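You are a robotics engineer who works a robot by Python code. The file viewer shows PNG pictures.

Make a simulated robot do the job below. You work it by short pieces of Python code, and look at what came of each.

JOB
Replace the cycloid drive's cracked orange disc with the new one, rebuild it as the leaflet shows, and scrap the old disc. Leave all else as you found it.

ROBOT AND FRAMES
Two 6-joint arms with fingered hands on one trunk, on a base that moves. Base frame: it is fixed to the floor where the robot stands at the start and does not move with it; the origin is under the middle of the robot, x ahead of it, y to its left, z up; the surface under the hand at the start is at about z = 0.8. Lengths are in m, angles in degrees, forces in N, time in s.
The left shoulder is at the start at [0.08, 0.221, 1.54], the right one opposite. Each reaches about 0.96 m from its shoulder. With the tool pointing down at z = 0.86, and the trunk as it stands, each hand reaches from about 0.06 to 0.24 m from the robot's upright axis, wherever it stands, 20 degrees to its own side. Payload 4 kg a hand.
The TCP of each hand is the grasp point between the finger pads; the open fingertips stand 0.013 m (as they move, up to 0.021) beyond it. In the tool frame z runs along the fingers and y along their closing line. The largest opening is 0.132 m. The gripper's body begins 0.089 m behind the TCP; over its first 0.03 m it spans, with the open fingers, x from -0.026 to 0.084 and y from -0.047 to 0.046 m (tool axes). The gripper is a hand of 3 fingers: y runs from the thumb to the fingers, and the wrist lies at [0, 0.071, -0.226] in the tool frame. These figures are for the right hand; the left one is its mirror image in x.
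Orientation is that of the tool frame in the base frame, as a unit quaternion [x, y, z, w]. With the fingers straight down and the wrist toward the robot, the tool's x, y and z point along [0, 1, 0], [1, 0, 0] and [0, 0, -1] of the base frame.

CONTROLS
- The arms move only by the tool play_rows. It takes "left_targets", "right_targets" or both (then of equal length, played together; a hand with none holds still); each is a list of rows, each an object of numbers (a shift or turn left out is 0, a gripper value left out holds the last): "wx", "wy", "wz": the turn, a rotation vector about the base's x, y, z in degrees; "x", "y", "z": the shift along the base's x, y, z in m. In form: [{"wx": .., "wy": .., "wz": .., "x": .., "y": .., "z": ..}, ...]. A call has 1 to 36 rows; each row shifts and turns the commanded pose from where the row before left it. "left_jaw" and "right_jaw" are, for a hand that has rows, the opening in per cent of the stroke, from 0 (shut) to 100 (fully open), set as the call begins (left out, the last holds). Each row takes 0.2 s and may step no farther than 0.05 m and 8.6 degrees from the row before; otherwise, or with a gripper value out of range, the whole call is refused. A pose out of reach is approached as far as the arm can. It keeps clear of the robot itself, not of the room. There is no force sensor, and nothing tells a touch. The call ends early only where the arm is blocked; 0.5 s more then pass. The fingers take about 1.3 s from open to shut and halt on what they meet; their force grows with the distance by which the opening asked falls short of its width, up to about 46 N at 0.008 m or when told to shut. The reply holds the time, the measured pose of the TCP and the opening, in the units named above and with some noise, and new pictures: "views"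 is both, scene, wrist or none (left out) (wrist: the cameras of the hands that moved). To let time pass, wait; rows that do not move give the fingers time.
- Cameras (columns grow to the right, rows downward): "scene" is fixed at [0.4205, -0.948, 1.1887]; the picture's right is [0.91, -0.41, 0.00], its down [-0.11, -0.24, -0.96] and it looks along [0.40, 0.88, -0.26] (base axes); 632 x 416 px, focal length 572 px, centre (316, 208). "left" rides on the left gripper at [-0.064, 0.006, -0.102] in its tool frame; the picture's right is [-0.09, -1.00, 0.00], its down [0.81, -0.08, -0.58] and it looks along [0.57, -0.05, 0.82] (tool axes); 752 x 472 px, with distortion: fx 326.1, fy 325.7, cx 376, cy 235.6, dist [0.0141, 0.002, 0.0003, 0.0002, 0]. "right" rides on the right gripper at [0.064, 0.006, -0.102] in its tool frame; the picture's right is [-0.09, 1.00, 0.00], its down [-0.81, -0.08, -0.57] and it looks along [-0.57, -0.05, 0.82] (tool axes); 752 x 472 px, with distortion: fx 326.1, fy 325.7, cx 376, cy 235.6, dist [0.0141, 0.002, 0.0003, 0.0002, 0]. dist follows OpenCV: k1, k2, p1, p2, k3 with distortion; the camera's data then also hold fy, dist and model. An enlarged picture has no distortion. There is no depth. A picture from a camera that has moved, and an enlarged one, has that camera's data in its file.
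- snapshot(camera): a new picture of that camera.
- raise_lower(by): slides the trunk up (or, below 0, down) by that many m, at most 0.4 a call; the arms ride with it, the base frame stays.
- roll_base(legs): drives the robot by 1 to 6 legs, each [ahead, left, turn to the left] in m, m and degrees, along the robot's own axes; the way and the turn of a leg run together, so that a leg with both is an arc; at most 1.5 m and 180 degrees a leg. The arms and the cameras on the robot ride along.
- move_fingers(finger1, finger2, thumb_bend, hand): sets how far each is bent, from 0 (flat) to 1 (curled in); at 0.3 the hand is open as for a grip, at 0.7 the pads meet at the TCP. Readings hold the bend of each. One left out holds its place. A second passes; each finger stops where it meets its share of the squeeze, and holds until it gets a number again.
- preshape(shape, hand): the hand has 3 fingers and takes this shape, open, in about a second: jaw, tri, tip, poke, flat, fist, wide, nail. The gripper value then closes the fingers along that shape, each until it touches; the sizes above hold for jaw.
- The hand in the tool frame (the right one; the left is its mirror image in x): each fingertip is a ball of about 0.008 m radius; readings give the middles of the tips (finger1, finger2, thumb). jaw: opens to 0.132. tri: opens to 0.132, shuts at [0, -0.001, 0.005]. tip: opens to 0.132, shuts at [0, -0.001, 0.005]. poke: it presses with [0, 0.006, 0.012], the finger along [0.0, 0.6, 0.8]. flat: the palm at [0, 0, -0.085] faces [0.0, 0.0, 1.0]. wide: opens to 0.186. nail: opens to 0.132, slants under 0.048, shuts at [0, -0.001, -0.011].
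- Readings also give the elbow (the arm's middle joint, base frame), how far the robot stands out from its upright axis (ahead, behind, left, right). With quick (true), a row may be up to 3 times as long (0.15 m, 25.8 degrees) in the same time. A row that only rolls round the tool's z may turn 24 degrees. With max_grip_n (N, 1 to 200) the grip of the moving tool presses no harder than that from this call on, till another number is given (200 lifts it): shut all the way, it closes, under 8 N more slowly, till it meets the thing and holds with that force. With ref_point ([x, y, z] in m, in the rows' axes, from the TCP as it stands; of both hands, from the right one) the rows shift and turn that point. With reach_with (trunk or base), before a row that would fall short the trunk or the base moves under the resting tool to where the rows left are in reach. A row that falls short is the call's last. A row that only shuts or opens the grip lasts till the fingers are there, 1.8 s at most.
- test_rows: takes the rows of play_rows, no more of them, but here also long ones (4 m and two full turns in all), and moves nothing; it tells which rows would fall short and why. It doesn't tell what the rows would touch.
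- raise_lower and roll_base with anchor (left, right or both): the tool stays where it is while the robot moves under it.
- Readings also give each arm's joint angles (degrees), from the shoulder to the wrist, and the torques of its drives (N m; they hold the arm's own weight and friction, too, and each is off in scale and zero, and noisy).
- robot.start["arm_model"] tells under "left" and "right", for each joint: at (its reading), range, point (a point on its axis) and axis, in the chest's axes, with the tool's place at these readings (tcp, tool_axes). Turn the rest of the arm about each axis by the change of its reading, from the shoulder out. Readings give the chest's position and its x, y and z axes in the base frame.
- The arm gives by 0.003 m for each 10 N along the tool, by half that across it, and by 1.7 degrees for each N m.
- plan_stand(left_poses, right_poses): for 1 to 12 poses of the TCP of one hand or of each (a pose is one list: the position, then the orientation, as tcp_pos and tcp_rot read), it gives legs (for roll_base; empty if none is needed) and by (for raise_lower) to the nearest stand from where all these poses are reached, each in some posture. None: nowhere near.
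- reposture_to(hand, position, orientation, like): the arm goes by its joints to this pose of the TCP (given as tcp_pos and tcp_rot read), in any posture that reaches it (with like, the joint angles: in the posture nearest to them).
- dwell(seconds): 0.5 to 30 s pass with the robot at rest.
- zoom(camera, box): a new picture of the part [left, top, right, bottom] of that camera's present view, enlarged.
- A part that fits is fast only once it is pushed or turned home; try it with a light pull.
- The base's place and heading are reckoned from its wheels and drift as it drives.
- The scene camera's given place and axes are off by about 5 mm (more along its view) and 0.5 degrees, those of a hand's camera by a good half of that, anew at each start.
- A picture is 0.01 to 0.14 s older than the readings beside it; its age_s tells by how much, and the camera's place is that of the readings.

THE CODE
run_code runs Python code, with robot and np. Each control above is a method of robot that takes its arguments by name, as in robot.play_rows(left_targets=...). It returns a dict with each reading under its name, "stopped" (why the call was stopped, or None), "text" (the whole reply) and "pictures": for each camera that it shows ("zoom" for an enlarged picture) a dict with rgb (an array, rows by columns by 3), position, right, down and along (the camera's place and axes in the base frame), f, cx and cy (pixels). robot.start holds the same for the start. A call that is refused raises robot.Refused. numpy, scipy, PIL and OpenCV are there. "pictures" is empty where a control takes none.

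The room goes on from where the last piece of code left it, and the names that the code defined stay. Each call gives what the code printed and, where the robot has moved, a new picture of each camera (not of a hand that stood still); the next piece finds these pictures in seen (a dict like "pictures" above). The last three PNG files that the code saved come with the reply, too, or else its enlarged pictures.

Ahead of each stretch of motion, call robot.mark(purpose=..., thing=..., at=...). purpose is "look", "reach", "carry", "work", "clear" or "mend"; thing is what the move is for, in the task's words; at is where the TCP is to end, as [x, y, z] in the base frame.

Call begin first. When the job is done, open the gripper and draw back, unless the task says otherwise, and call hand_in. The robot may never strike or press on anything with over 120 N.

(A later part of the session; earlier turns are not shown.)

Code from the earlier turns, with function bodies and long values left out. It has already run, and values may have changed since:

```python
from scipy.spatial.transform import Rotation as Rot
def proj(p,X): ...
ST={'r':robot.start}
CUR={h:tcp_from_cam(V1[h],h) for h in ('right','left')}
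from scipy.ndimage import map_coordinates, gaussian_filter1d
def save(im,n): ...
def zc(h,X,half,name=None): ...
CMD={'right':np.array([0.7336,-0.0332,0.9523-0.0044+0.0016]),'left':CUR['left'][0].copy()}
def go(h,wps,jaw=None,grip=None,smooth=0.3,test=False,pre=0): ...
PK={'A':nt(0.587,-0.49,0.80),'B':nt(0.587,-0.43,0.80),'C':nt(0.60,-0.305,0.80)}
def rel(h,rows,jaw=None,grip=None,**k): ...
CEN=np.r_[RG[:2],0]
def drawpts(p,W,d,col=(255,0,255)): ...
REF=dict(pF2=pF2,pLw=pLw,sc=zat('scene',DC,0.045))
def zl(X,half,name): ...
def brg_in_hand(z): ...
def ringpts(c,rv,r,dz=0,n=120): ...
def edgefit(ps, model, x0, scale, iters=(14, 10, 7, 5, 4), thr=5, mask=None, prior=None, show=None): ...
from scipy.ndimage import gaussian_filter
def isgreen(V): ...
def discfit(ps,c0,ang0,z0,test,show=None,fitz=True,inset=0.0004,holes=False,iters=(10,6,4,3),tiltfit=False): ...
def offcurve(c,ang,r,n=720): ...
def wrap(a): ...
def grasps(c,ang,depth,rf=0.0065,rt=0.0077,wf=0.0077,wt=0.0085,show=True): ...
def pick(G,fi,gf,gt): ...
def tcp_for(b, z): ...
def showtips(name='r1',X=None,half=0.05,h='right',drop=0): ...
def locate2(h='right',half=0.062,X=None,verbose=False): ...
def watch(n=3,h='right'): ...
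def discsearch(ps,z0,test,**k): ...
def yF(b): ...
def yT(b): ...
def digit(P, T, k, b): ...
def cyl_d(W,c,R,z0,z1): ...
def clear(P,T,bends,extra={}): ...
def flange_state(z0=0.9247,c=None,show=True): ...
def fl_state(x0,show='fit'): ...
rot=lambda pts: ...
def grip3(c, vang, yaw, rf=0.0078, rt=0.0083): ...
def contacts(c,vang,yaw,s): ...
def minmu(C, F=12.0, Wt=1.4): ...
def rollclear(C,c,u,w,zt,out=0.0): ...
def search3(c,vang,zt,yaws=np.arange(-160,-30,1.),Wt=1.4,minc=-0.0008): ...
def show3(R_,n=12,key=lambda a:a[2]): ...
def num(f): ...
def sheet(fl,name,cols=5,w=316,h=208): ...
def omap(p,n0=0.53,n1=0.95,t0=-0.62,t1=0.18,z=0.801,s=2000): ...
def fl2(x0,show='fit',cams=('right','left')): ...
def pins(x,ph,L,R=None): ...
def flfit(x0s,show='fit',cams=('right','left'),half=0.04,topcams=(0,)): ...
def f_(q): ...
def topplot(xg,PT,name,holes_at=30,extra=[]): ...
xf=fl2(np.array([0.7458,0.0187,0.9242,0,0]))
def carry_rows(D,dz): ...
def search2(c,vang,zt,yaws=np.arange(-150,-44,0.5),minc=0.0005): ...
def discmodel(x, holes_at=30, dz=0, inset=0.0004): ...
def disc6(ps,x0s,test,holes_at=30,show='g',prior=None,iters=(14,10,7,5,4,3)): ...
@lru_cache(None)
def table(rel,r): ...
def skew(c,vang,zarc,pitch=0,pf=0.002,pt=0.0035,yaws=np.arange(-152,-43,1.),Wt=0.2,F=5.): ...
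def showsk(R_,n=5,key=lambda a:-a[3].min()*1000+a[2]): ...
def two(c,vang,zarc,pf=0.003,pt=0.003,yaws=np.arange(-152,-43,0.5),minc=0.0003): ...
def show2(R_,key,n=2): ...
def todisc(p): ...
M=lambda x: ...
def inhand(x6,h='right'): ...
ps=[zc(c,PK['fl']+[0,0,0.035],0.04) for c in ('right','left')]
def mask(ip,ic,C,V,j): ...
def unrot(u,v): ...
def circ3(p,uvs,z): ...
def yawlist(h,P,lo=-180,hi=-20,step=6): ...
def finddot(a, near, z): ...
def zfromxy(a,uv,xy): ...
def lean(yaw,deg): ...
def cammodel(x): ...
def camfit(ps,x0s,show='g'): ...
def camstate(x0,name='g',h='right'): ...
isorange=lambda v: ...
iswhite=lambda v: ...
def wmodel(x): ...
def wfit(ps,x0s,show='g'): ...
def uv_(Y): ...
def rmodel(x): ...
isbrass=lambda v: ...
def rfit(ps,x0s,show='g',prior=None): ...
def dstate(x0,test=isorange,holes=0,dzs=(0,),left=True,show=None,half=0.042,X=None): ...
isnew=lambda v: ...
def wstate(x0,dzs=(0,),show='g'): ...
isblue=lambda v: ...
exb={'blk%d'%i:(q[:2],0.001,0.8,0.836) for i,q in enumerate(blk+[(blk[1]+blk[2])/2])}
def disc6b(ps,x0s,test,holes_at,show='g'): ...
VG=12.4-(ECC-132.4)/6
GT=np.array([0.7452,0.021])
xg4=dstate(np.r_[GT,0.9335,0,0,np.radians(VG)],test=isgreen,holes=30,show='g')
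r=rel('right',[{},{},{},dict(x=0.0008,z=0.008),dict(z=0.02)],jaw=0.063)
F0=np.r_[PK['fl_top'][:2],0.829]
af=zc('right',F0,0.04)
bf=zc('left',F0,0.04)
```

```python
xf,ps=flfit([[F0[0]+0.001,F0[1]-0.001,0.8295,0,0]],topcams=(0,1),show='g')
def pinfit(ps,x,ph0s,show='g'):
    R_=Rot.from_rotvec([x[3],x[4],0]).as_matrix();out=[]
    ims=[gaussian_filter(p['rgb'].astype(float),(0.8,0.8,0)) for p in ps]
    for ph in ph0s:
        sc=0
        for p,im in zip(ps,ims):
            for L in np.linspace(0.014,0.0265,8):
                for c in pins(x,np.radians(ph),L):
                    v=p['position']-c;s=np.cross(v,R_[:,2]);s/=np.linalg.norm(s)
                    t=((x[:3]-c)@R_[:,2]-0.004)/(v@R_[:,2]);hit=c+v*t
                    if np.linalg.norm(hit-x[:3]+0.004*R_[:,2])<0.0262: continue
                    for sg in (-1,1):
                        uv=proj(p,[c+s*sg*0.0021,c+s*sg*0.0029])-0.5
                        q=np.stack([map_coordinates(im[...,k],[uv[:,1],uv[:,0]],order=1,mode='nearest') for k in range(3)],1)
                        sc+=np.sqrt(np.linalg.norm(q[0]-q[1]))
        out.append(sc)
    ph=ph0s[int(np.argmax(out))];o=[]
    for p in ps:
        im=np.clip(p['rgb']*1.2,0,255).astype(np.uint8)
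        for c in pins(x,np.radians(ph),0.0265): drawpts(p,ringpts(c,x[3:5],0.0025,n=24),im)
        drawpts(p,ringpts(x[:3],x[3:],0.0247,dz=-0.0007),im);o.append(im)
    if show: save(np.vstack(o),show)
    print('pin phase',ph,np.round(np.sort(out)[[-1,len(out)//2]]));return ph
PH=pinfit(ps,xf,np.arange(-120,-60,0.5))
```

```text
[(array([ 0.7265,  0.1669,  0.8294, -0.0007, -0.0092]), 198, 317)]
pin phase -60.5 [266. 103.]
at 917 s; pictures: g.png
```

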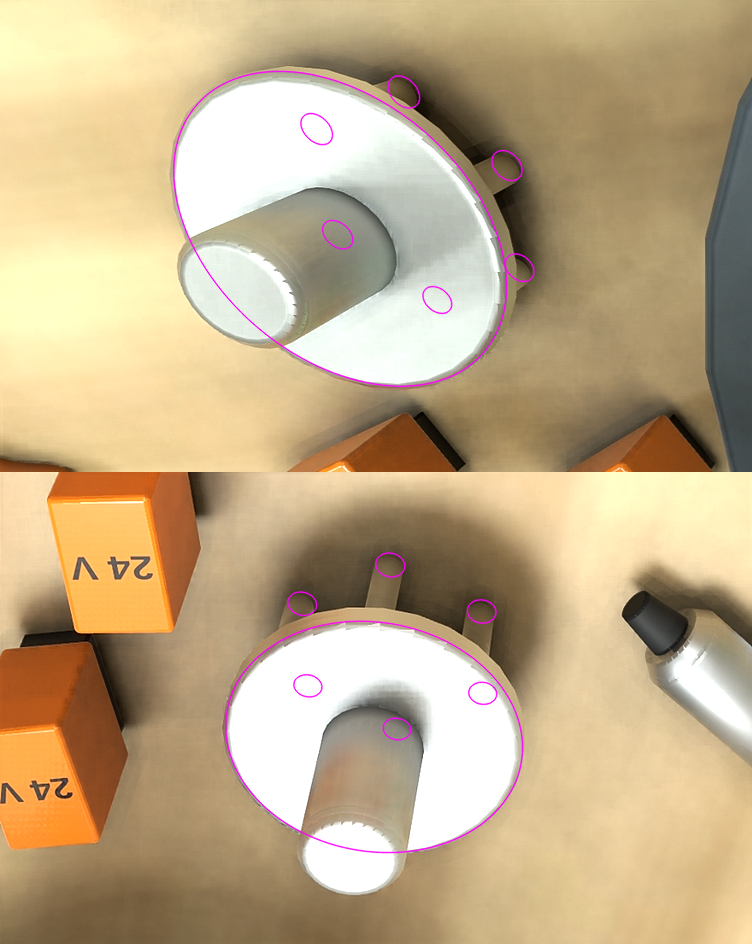

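```python
PH=-61.0;HOLES=-72.7
Yf=-73.3+(PH-HOLES);Tf=lean(Yf,0.8);hold=np.array([0,0.0007,0.0013])
Pf=xf[:3]-Tf@hold;OFF=np.array([0.0012,0.0008,-0.0002]);print(Yf,Pf)
print(clear(Pf,Tf,[0.54]*3,exb))
robot.mark(purpose='reach',thing='output flange',at=Pf.tolist())
c0=CMD['right']
wp=[(c0+[0,0.01,0.018],None,0.12),(np.r_[0.735,0.14,0.962],lean(-66,0.8),0.2),(Pf-OFF+[0,0,0.07],Tf,0.18),(Pf-OFF+[0,0,0.035],None,0.09)]
t=go('right',wp+[(Pf-OFF,None,0.05)],test=True);assert 'every row' in t
r=go('right',wp,jaw=0.053,smooth=0.25)
def fstate(x0,dzs=(0,),show='g',topcams=(0,)):
    x,ps=flfit([x0+np.r_[0,0,dz,0,0] for dz in dzs],show=show,topcams=topcams)
    P0,T0=CUR['right'];W=P0+np.array(ST['r']['right_fingertips'])@T0.T;R_=Rot.from_rotvec([x[3],x[4],0]).as_matrix()
    print(' tilt',np.round(np.degrees(x[3:5]),1),'tips r,z:',[np.round([np.hypot(*(R_.T@(w-x[:3]))[:2])*1e3,(R_.T@(w-x[:3]))[2]*1e3],1).tolist() for w in W],'in tool',np.round(T0.T@(x[:3]-P0)*1e3,1),ST['r']['right_joint torques'])
    return x,ps
xf1,ps=fstate(xf);print(CUR['right'][0]-CMD['right'])
```

```text
-61.599999999999994 [0.7262 0.1676 0.8307]
plate 28.9 blk2 51.4 r2 58.5 | plate 16.7 blk2 28.4 blk4 39.7 | blk1 37.4 blk4 48.2 blk0 57.5
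13 every row is in reach
  t=919.1 [0.7256 0.1674 0.8663] [0.7264, 0.1666, 0.8672] yaw -61.7 open 0.0522 bend [0.54, 0.54, 0.54]
[(array([ 0.7267,  0.1663,  0.8287,  0.0158, -0.033 ]), 196, 277)]
 tilt [ 0.9 -1.9] tips r,z: [[35.3, 31.3], [33.9, 33.1], [36.8, 33.3]] in tool [ 0.7  1.1 37.6] [-0.1, 23.91, -0.37, 4.74, 0.26, -0.29, -0.03]
[0.0006 0.0006 0.0004]
at 919 s; pictures: scene, right, g.png
```

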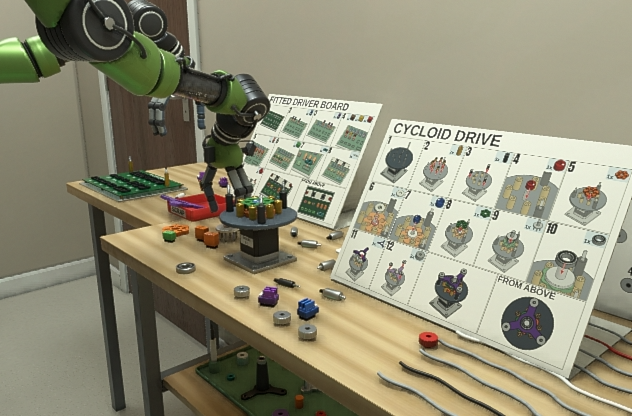

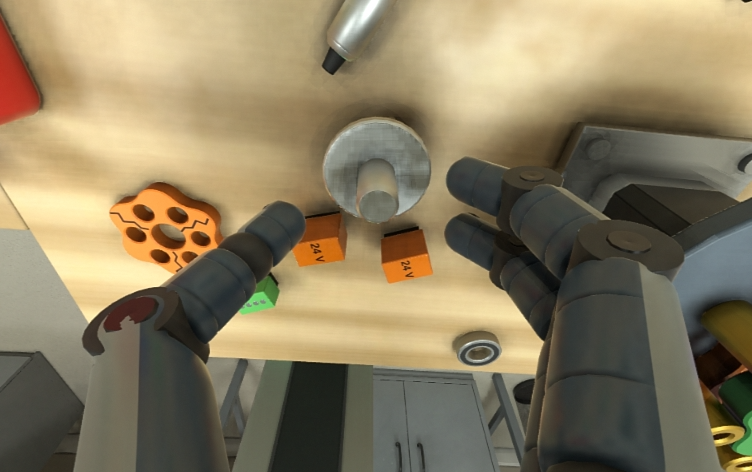

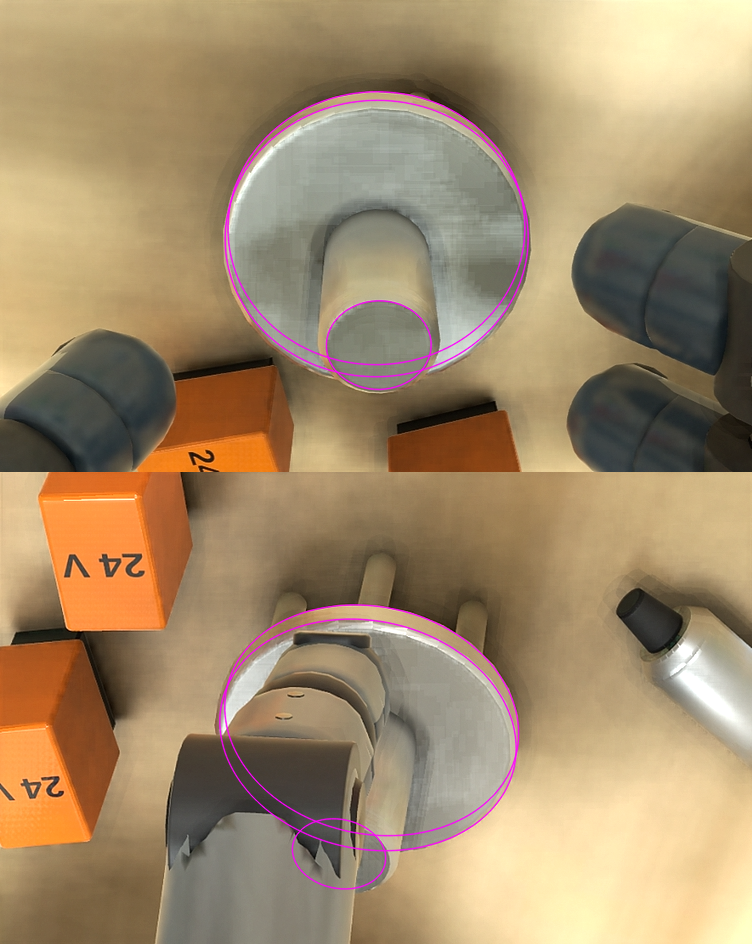

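```python
uf=uv_(Yf);wf=np.array([-uf[1],uf[0],0]);d=0.0003*wf+0.0003*uf
r=rel('right',[dict(x=d[0],y=d[1],z=-0.010),dict(z=-0.014),dict(z=-0.009),dict(z=-0.003)])
xf1,ps=fstate(xf);print(CUR['right'][0]-CMD['right'],r['right_fingertips'])
```

```text
t=920.5 [0.7253 0.168  0.8282] [0.7258, 0.1667, 0.8303] yaw -61.6 open 0.0522 bend [0.54, 0.54, 0.54]
[(array([ 0.7263,  0.167 ,  0.8297,  0.0079, -0.0101]), 190, 269)]
 tilt [ 0.5 -0.6] tips r,z: [[35.0, -7.3], [34.4, -6.1], [36.7, -5.9]] in tool [ 0.4  1.3 -1.4] [0.1, 24.71, -0.39, 4.31, 0.24, -0.38, -0.03]
[-0.0001  0.0014 -0.0017] [[0.012, 0.0343, 0.0061], [-0.012, 0.0333, 0.0054], [-0.0001, -0.0354, 0.004]]
at 921 s; pictures: scene, right, g.png
```

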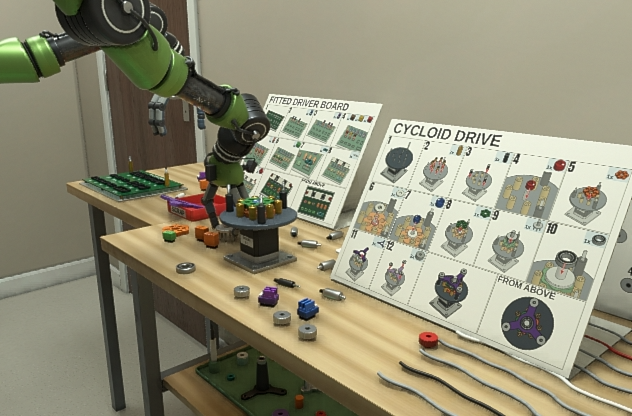

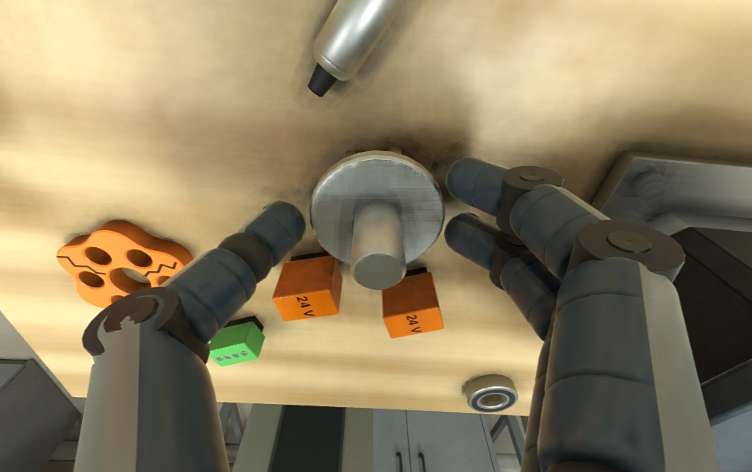

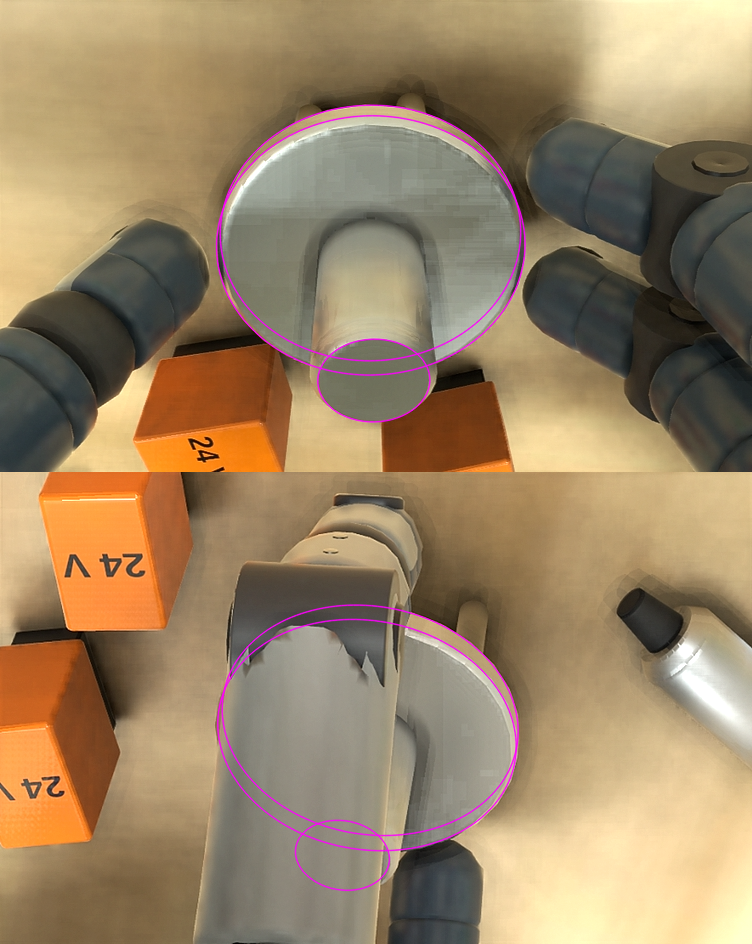

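```python
r=rel('right',[dict(z=0.0012),{}])
r=rel('right',[{}],jaw=0.03,grip=4)
print(CUR['right'][0]-CMD['right'],r['right_fingertips']);xf2,ps=fstate(xf,show='g0')
robot.mark(purpose='carry',thing='output flange',at=[float(CEN[0]),float(CEN[1]),0.93])
r=rel('right',[dict(z=0.010)])
print(CUR['right'][0]-CMD['right'],r['right_fingertips']);xf3,ps=fstate(xf,dzs=(0,0.005,0.0095))
```

```text
t=921.7 [0.7264 0.1674 0.8318] [0.7275, 0.1676, 0.832] yaw -61.6 open 0.0522 bend [0.54, 0.54, 0.54]
  t=922.5 [0.7264 0.1672 0.8319] [0.7274, 0.1674, 0.8322] yaw -61.6 open 0.0442 bend [0.57, 0.57, 0.57]
[0.001  0.0006 0.0008] [[0.0125, 0.0299, 0.0052], [-0.0118, 0.0303, 0.0053], [-0.0001, -0.0305, 0.0035]]
[(array([ 0.7271,  0.166 ,  0.8325,  0.0042, -0.008 ]), 148, 208)]
 tilt [ 0.2 -0.5] tips r,z: [[31.1, -5.6], [31.3, -5.3], [31.9, -4.5]] in tool [ 0.1  1.4 -0.6] [-0.19, 24.36, -0.88, 4.47, 0.12, -0.56, 0.07]
  t=923.3 [0.7263 0.1676 0.8424] [0.7281, 0.168, 0.8419] yaw -61.7 open 0.0441 bend [0.57, 0.57, 0.57]
[0.0009 0.001  0.0013] [[0.0125, 0.0299, 0.0052], [-0.0118, 0.0303, 0.0053], [-0.0001, -0.0305, 0.0035]]
[(array([ 0.7264,  0.1662,  0.8406,  0.0201, -0.0429]), 133, 188), (array([ 0.7251,  0.1655,  0.8362, -0.0225, -0.0936]), 74, 147)]
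 tilt [ 1.2 -2.5] tips r,z: [[31.4, -3.7], [31.2, -2.5], [31.8, -2.0]] in tool [-0.6  1.3  1.9] [0.53, 24.16, -0.6, 4.77, 0.18, -0.6, 0.04]
at 923 s; pictures: scene, right, g0.png, g.png
```

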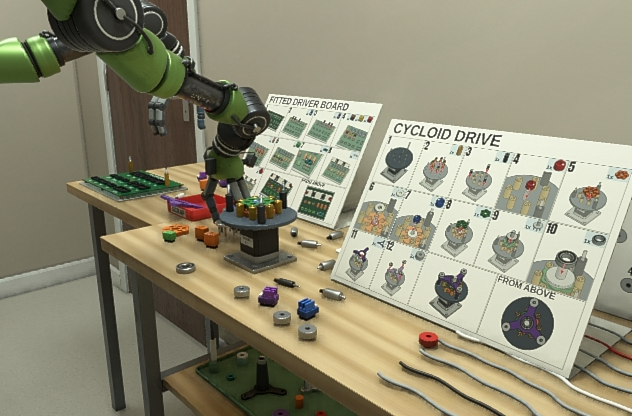

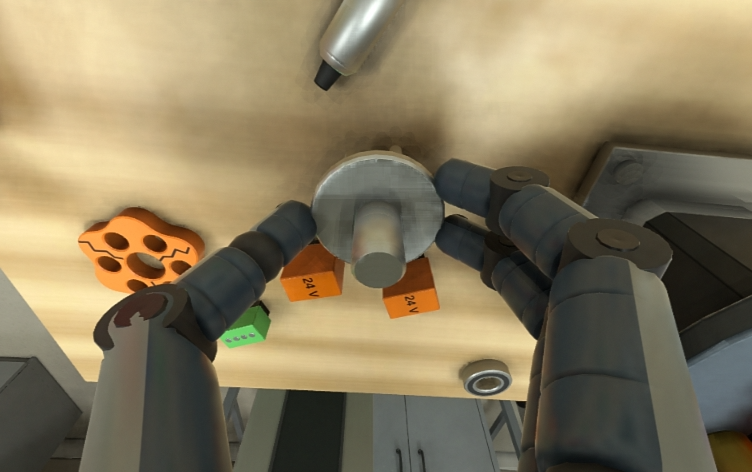

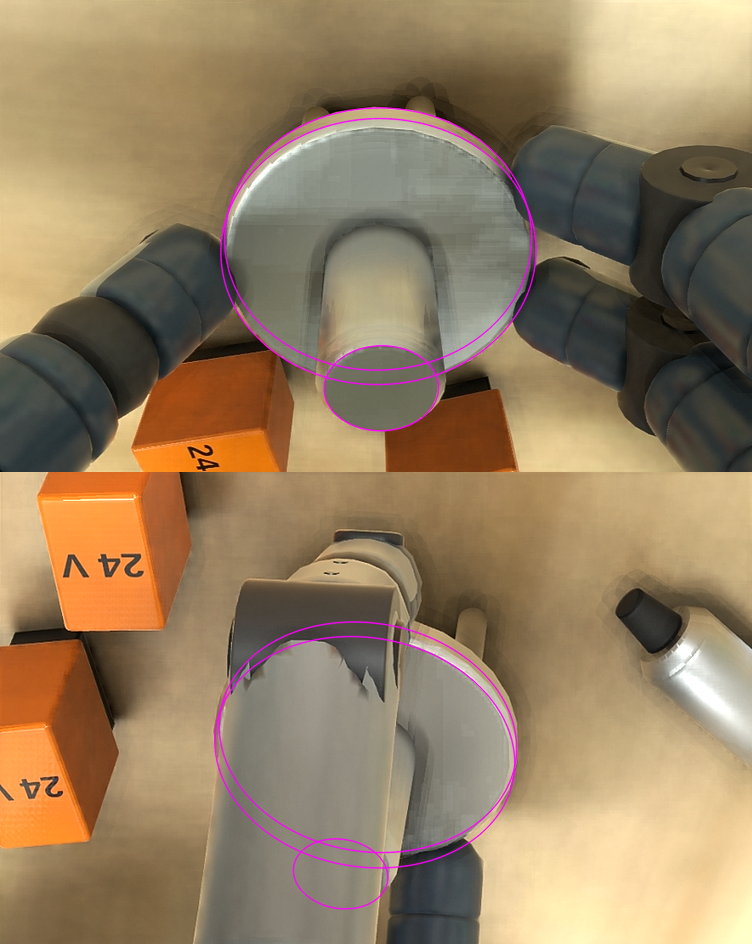

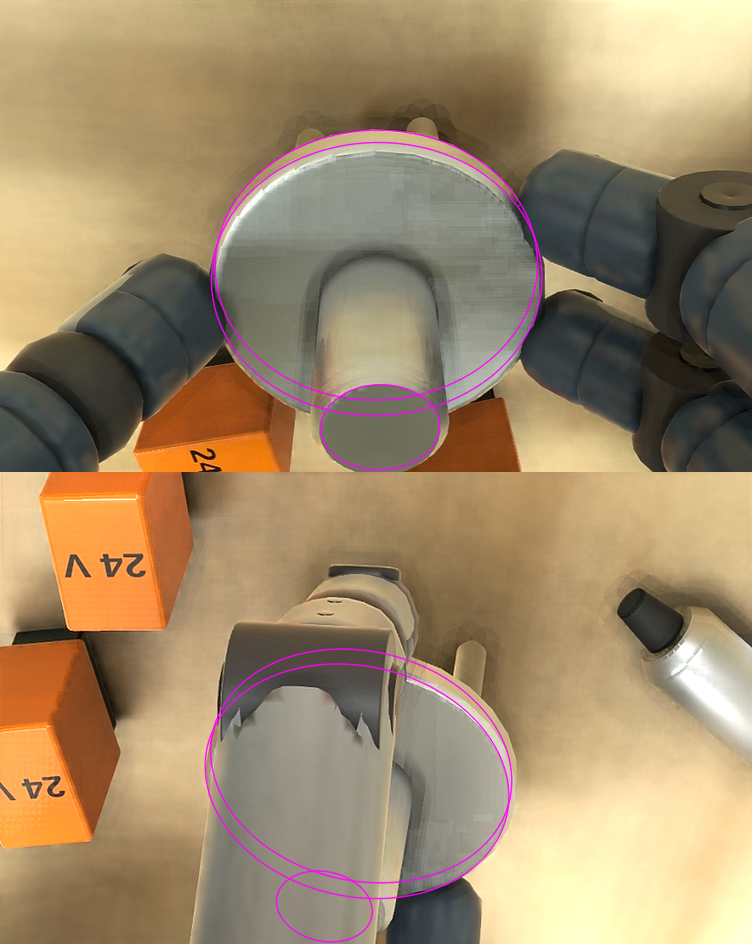

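```python
BOX=[300,130,460,300]
def handview():
    p=robot.zoom(camera='right',box=BOX)['pictures']['zoom'];return p['rgb']
v0=handview()
r=rel('right',[dict(z=0.02),dict(z=0.04),dict(x=0.001,y=-0.004,z=0.045),dict(x=0.002,y=-0.012,z=0.03)])
v1=handview();print(v0.shape,r['right_fingertips'])
save(np.hstack([v0,v1]),'v')
```

```text
t=924.8 [0.7307 0.1524 0.9749] [0.7308, 0.152, 0.9758] yaw -61.6 open 0.0441 bend [0.57, 0.57, 0.57]
(472, 752, 3) [[0.0125, 0.0299, 0.0052], [-0.0118, 0.0303, 0.0053], [-0.0001, -0.0305, 0.0035]]
at 925 s; pictures: scene, right, v.png
```

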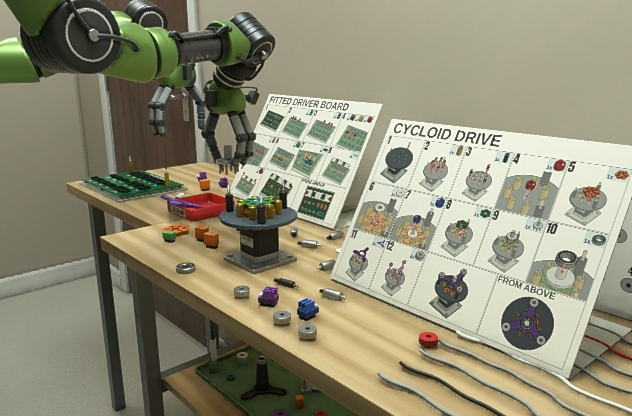

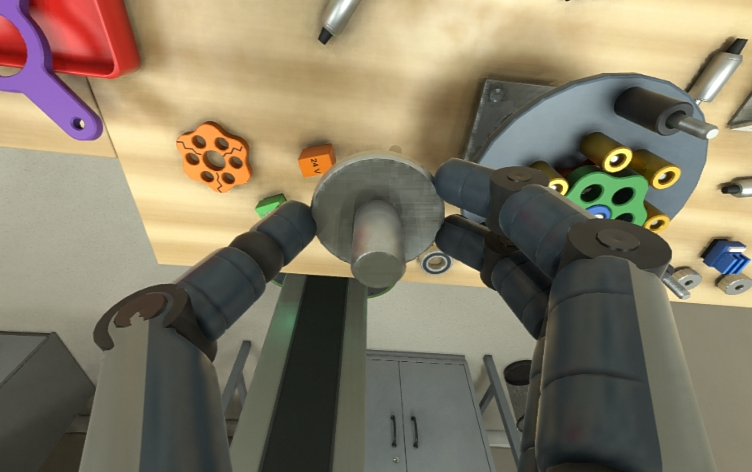

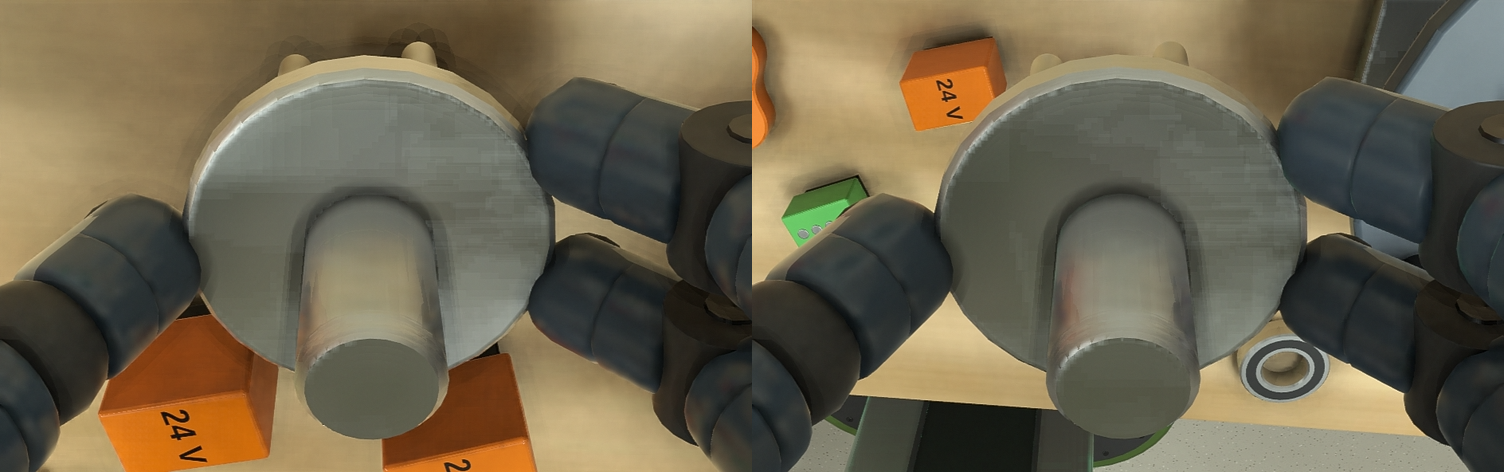

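```python
Y=-73.3;u=uv_(Y);w_=np.array([-u[1],u[0],0]);Tt=lean(Y,0.8);hold=np.array([-0.0002,0.0013,0.0008])
Ph=np.r_[CEN[:2],0.918+0.004+0.0282]-Tt@hold;OFF=np.array([0.0014,0.0,0.0]);e=Ph-OFF
r=go('right',[(np.r_[e[:2],0.972],Tt,0.14),(e,None,0.05)],smooth=0.3)
locate2('right');print(ST['loc'],CUR['right'][0]-Ph);locate2('left');print(ST['loc'])
xf4,ps=fstate(np.r_[CEN[:2],0.9502,0,0],show='g0')
ph=pinfit(ps,xf4,np.arange(-100,-45,0.5))
v2=handview()
```

```text
t=927.9 [0.7447 0.0213 0.9496] [0.7454, 0.02, 0.9515] yaw -73.1 open 0.0441 bend [0.57, 0.57, 0.57]
('r0 r1 r2 p0 p1 p2', [1.1, 1.2, 1.5]) [-0.0006  0.0009  0.    ]
('r0 r1 r2 r3 r4 r5 sC', [0.9, 1.2, 1.2])
[(array([ 0.7448,  0.02  ,  0.9505, -0.0328, -0.009 ]), 141, 247)]
 tilt [-1.9 -0.5] tips r,z: [[31.7, -5.3], [31.4, -5.3], [31.4, -2.4]] in tool [-0.5  0.9  0.5] [-0.47, 19.95, -0.46, 5.31, 0.29, -0.18, 0.1]
pin phase -73.0 [506. 233.]
at 928 s; pictures: scene, right, g0.png, g.png
```

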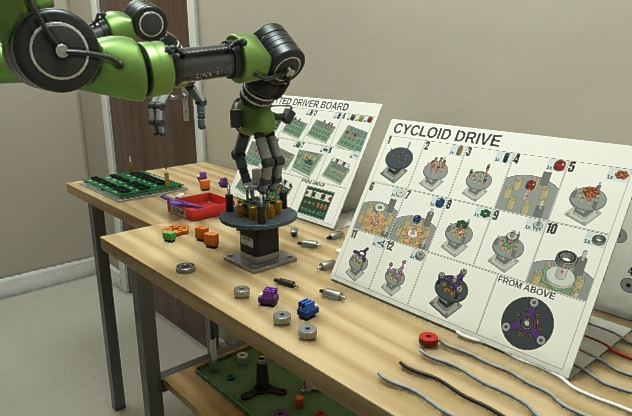

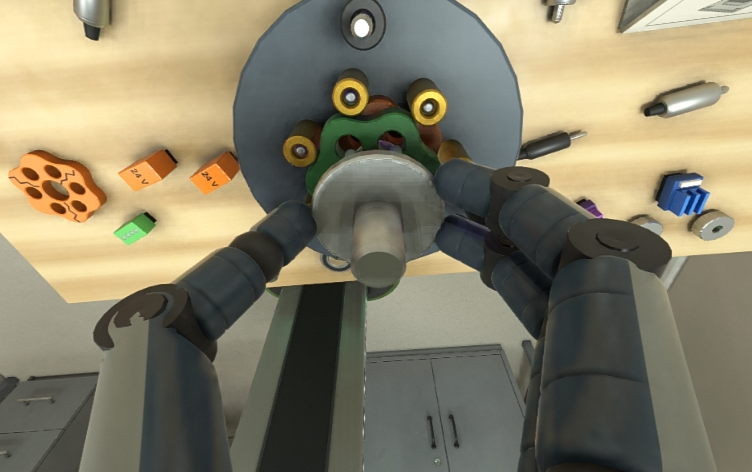

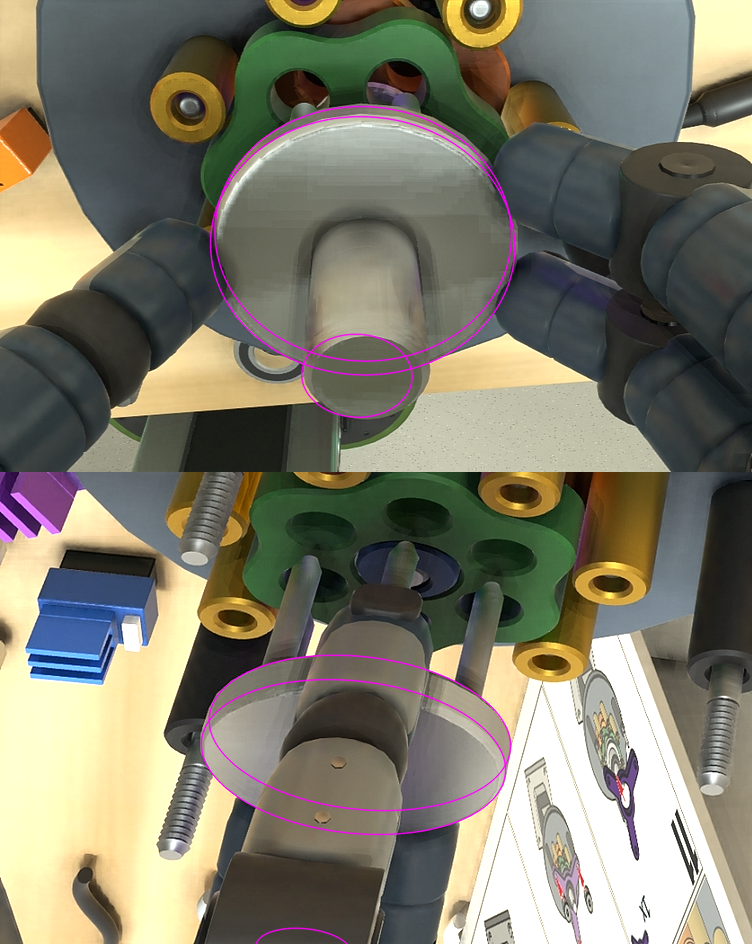

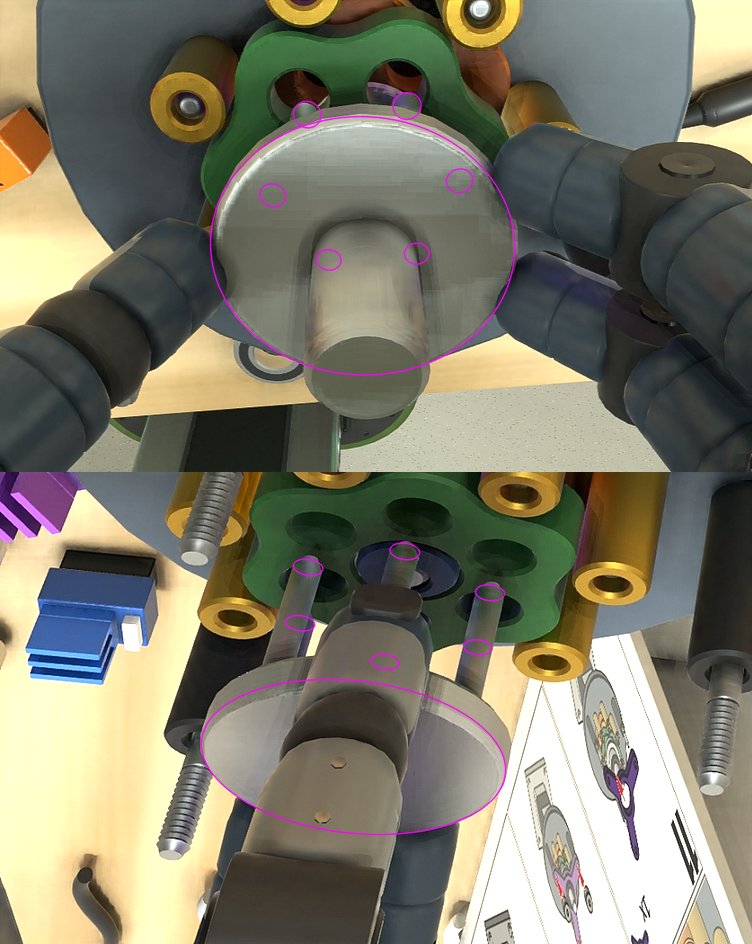

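```python
r=rel('right',[dict(x=0.0005,y=-0.0009,z=-0.002),dict(z=-0.005),dict(z=-0.006),dict(z=-0.004),dict(z=-0.003)])
locate2('right');print(ST['loc'],CUR['right'][0],r['right_fingertips'],r['right_joint torques'])
v3=handview();save(np.hstack([v2,v3]),'v')
b=zl(np.r_[CEN[:2],0.92],0.04,'l1')
```

```text
t=929.4 [0.7465 0.0194 0.931 ] [0.7477, 0.0189, 0.9317] yaw -73.1 open 0.0441 bend [0.57, 0.57, 0.57]
('r0 r1 r2 r5 p0 p1 p2', [1.3, 2.6, 3.9]) [0.7462 0.0204 0.9313] [[0.0125, 0.0299, 0.0052], [-0.0118, 0.0303, 0.0053], [-0.0001, -0.0305, 0.0035]] [0.65, 18.22, -0.51, 5.19, 0.2, -0.15, -0.01]
at 929 s; pictures: scene, right, v.png, l1.png
```

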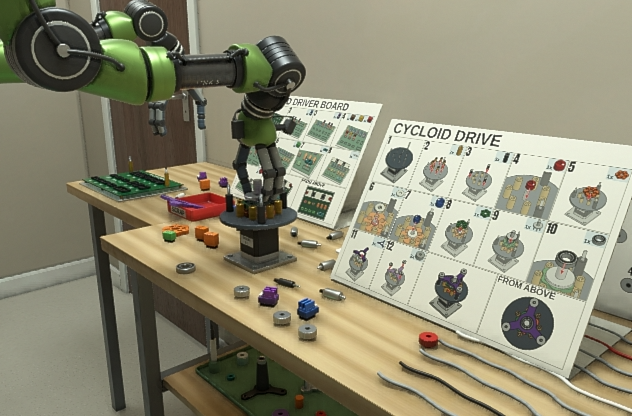

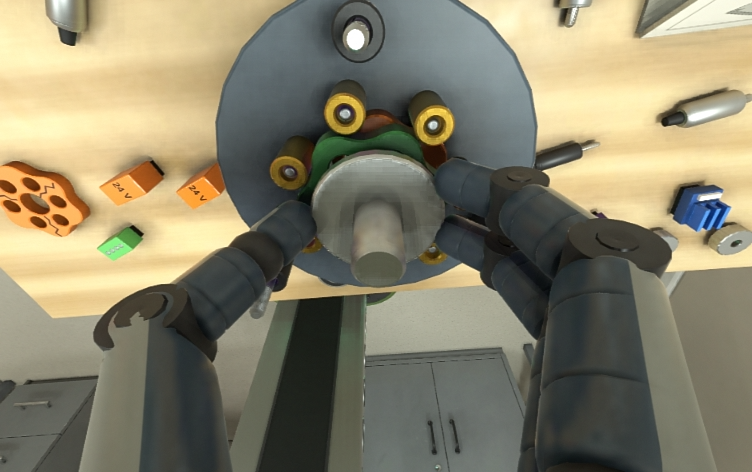

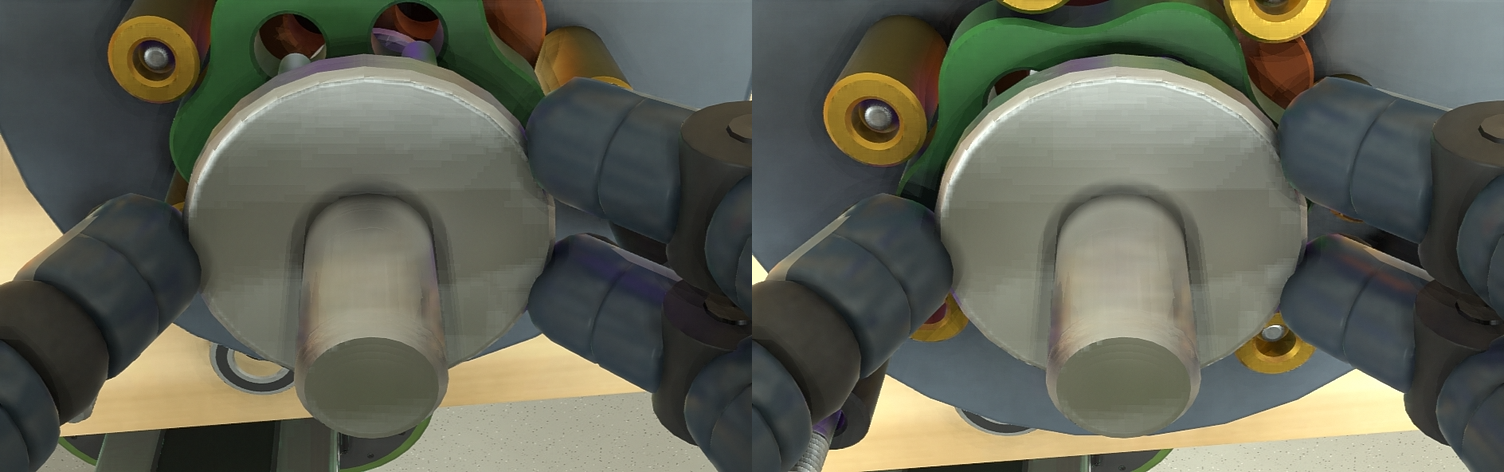

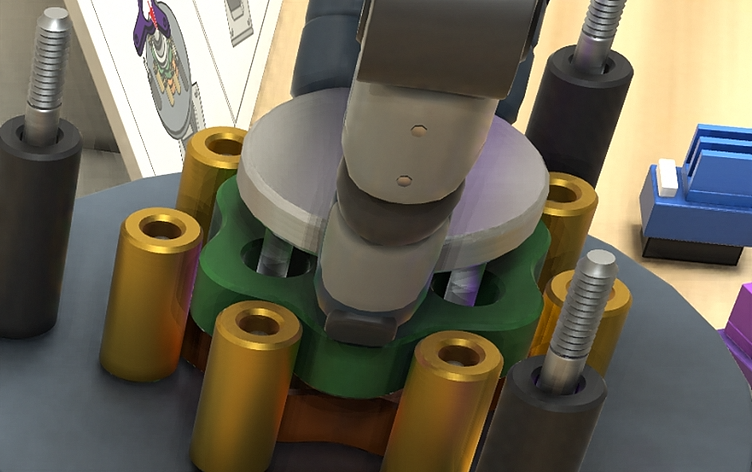

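```python
robot.mark(purpose='clear',thing='output flange',at=[0.746,0.02,0.972])
r=rel('right',[dict(z=-0.0005),{},{},dict(x=0.0008,z=0.012),dict(z=0.03)],jaw=0.053)
locate2('right');print(ST['loc']);locate2('left');print(ST['loc'])
xf5,ps=fstate(np.r_[CEN[:2],0.9245,0,0],dzs=(0,0.003))
B0=PK['brg'].copy()
ab=zc('right',B0,0.03);save(ab['rgb'],'r1')
print([k for k in REF])
```

```text
t=931.7 [0.7488 0.0192 0.9716] [0.7495, 0.017, 0.9725] yaw -73.2 open 0.0524 bend [0.54, 0.54, 0.54]
('r0 r1 r2 r3 r4 r5 r6 p0 p1 p2 p3 p4 p5 p6', [1.2, 1.2, 1.3])
('r0 r1 r2 r3 r4 r5 sC', [0.9, 1.2, 1.3])
[(array([ 0.7454,  0.0189,  0.9244, -0.0182, -0.011 ]), 186, 291), (array([ 0.746 ,  0.0187,  0.9287, -0.0129,  0.0431]), 136, 244)]
 tilt [-1.  -0.6] tips r,z: [[37.7, 42.5], [35.9, 43.1], [34.1, 44.2]] in tool [-2.  -0.8 47.6] [0.74, 19.84, -0.39, 5.37, 0.27, -0.38, 0.05]
['pF2', 'pLw', 'sc', 'green', 'cam', 'xg', 'blue_r', 'blue_l', 'ring_empty', 'shaft']
at 932 s; pictures: scene, right, g.png, r1.png
```

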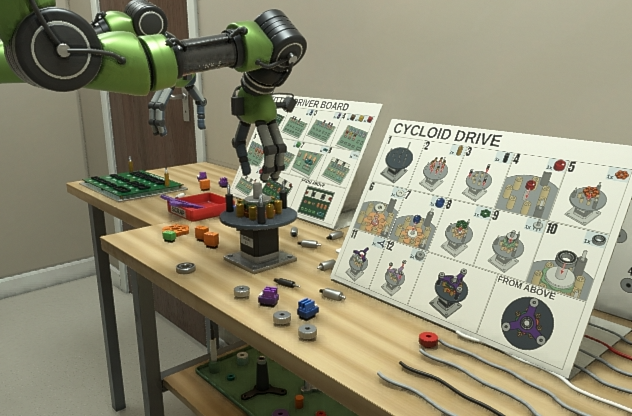

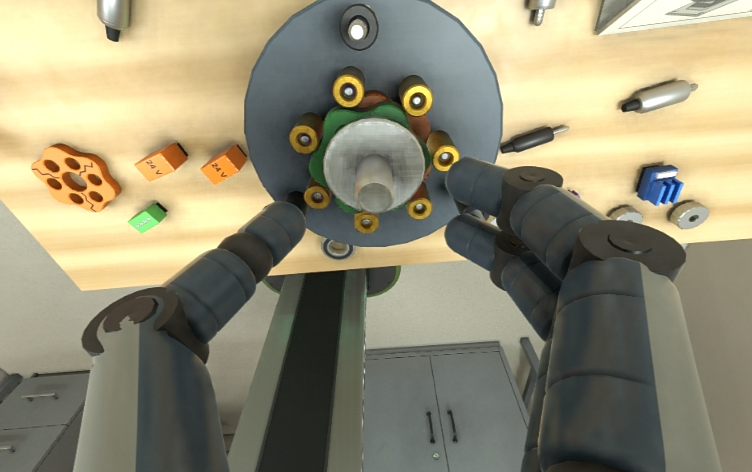

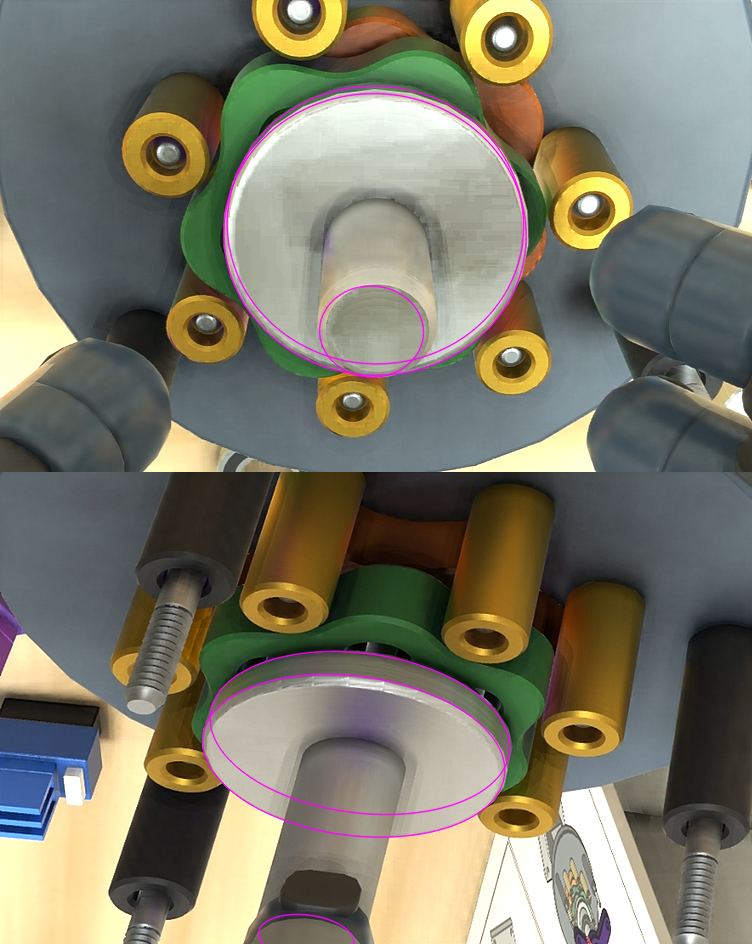

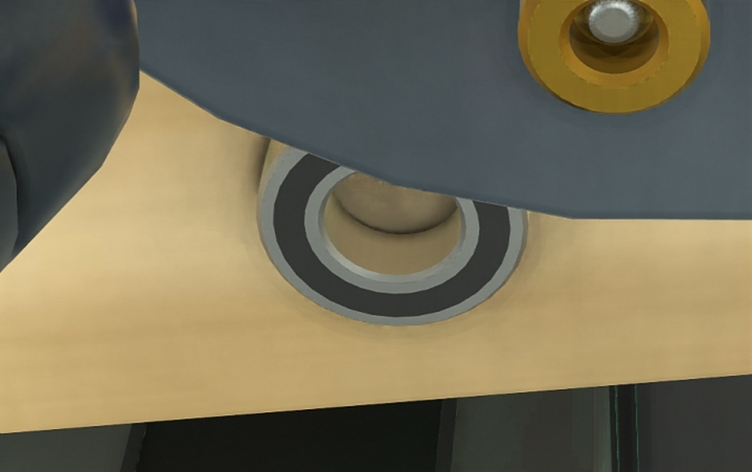

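```python
Yb=-135;Tb=lean(Yb,0.9);hold=np.array([0,0.0012,0.0025])
Pb=np.r_[B0[:2],0.811]-Tb@hold;OFF=np.array([0.0,0.0008,0.0])
robot.mark(purpose='reach',thing='bearing',at=Pb.tolist())
wp=[(np.r_[0.70,0.022,0.978],lean(-95,0.9),0.2),(np.r_[0.615,0.028,0.968],lean(-128,0.9),0.2),(Pb-OFF+[0,0,0.09],Tb,0.2),(Pb-OFF+[0,0,0.03],None,0.14)]
t=go('right',wp+[(Pb-OFF,None,0.05)],test=True);assert 'every row' in t
r=go('right',wp,jaw=0.038,smooth=0.25)
a=zc('right',np.r_[B0[:2],0.811],0.03,'r1');print(r['right_fingertips'],CUR['right'][0]-CMD['right'])
```

```text
16 every row is in reach
  t=934.7 [0.6089 0.0273 0.8434] [0.6108, 0.0267, 0.843] yaw -135.0 open 0.0385 bend [0.59, 0.59, 0.58]
[[0.0115, 0.0267, 0.0045], [-0.0121, 0.0274, 0.0047], [-0.0002, -0.0277, 0.0035]] [ 0.001  -0.0017 -0.    ]
at 935 s; pictures: scene, right, r1.png
```

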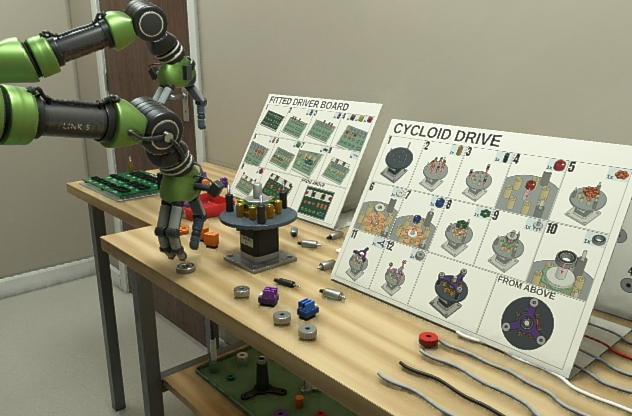

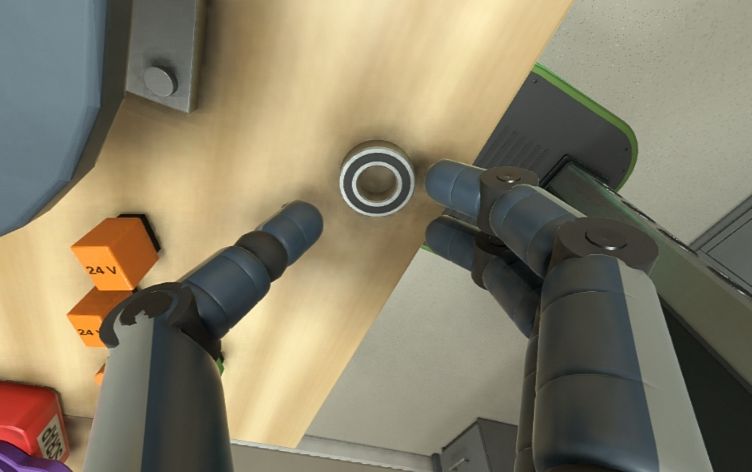

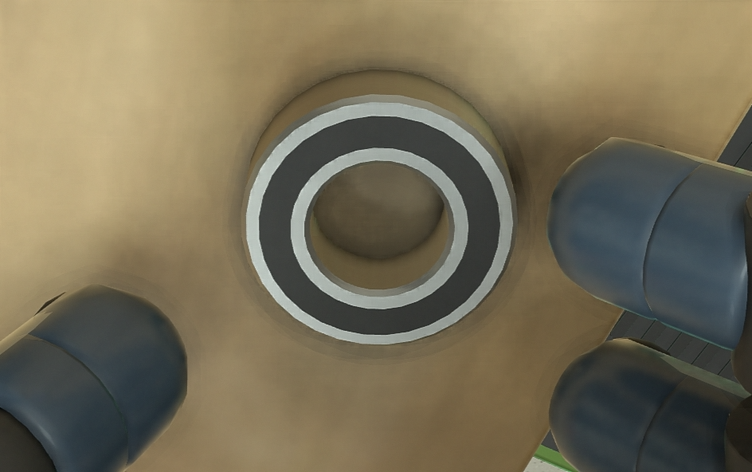

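```python
P0,T0=CUR['right']
print(circ3(a,[(259,228),(378,115),(500,226),(381,335),(293,152),(467,304)],0.811),circ3(a,[(291,228),(379,148),(468,228),(380,310)],0.811),circ3(a,[(243,226),(518,226),(381,345),(378,96)],0.8104))
def bmodel(x,r1=0.0153,r2=0.0112): return [ringpts(x[:3],x[3:5],RB[0],0,n=120),ringpts(x[:3],x[3:5],RB[1],0,n=90)]
RB=[circ3(a,[(259,228),(378,115),(500,226),(381,335),(293,152),(467,304)],0.811)[1],circ3(a,[(291,228),(379,148),(468,228),(380,310)],0.811)[1]]
x,n,N=edgefit([a],lambda x:[ringpts(np.r_[x[:2],0.811],[0,0],x[2]),ringpts(np.r_[x[:2],0.811],[0,0],x[3])],[B0[0],B0[1],RB[0],RB[1]],[.001]*4,iters=(10,7,5,3));print(x,n,N);RB=list(x[2:]);xb=np.r_[x[:2],0.811,0,0]
print(T0.T@(xb[:3]-P0))
```

```text
(array([0.6061, 0.0279]), np.float64(0.0153511262641685)) (array([0.6062, 0.028 ]), np.float64(0.011292230813096977)) (array([0.6063, 0.0278]), np.float64(0.017449454141665134))
[0.6063 0.028  0.0153 0.0113] 240 240
[-0.0022  0.0009  0.0325]
at 935 s; pictures: none, as the robot has not moved
```

```python
d=xb[:3]-T0@np.array([0,0.0012,0.0023])-P0;print(d)
r=go('right',[(CMD['right']+d*[1,1,0.6],None,0.07),(CMD['right']+d,None,0.03)],smooth=0.2)
def bstate(x0,cams=('right',),show=None,dzs=(0,)):
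    ps=[zc(c,x0[:3],0.03,'r1' if c=='right' else None) for c in cams]
    res=[edgefit(ps,bmodel,x0+np.r_[0,0,dz,0,0],[.001]*3+[.03]*2,iters=(14,10,7,5,4,3),thr=6,show=show) for dz in dzs];res.sort(key=lambda a:-a[1]);x,n,N=res[0]
    P0,T0=CUR['right'];W=P0+np.array(ST['r']['right_fingertips'])@T0.T;R_=Rot.from_rotvec([x[3],x[4],0]).as_matrix()
    print(x[:3],n,N,'tilt',np.round(np.degrees(x[3:5]),1),'tips r,z:',[np.round([np.hypot(*(R_.T@(w-x[:3]))[:2])*1e3,(R_.T@(w-x[:3]))[2]*1e3],1).tolist() for w in W],'in tool',np.round(T0.T@(x[:3]-P0)*1e3,1),ST['r']['right_joint torques'])
    return x
def at_tool(v): return np.r_[CUR['right'][0]+CUR['right'][1]@np.array(v),0,0]
xb=bstate(at_tool([0,0.0012,0.0024]))
```

```text
[-0.0018  0.0015 -0.0302]
  t=936.1 [0.6066 0.0312 0.8139] [0.6074, 0.031, 0.8148] yaw -135.1 open 0.0386 bend [0.59, 0.59, 0.58]
[0.6064 0.0283 0.8111] 210 210 tilt [0.1 0. ] tips r,z: [[26.4, -1.3], [28.9, -1.5], [29.9, -1.2]] in tool [1.9 2.1 2.8] [-0.16, 6.72, -0.27, 4.92, 0.0, 0.3, 0.03]
at 936 s; pictures: scene, right, r1.png
```

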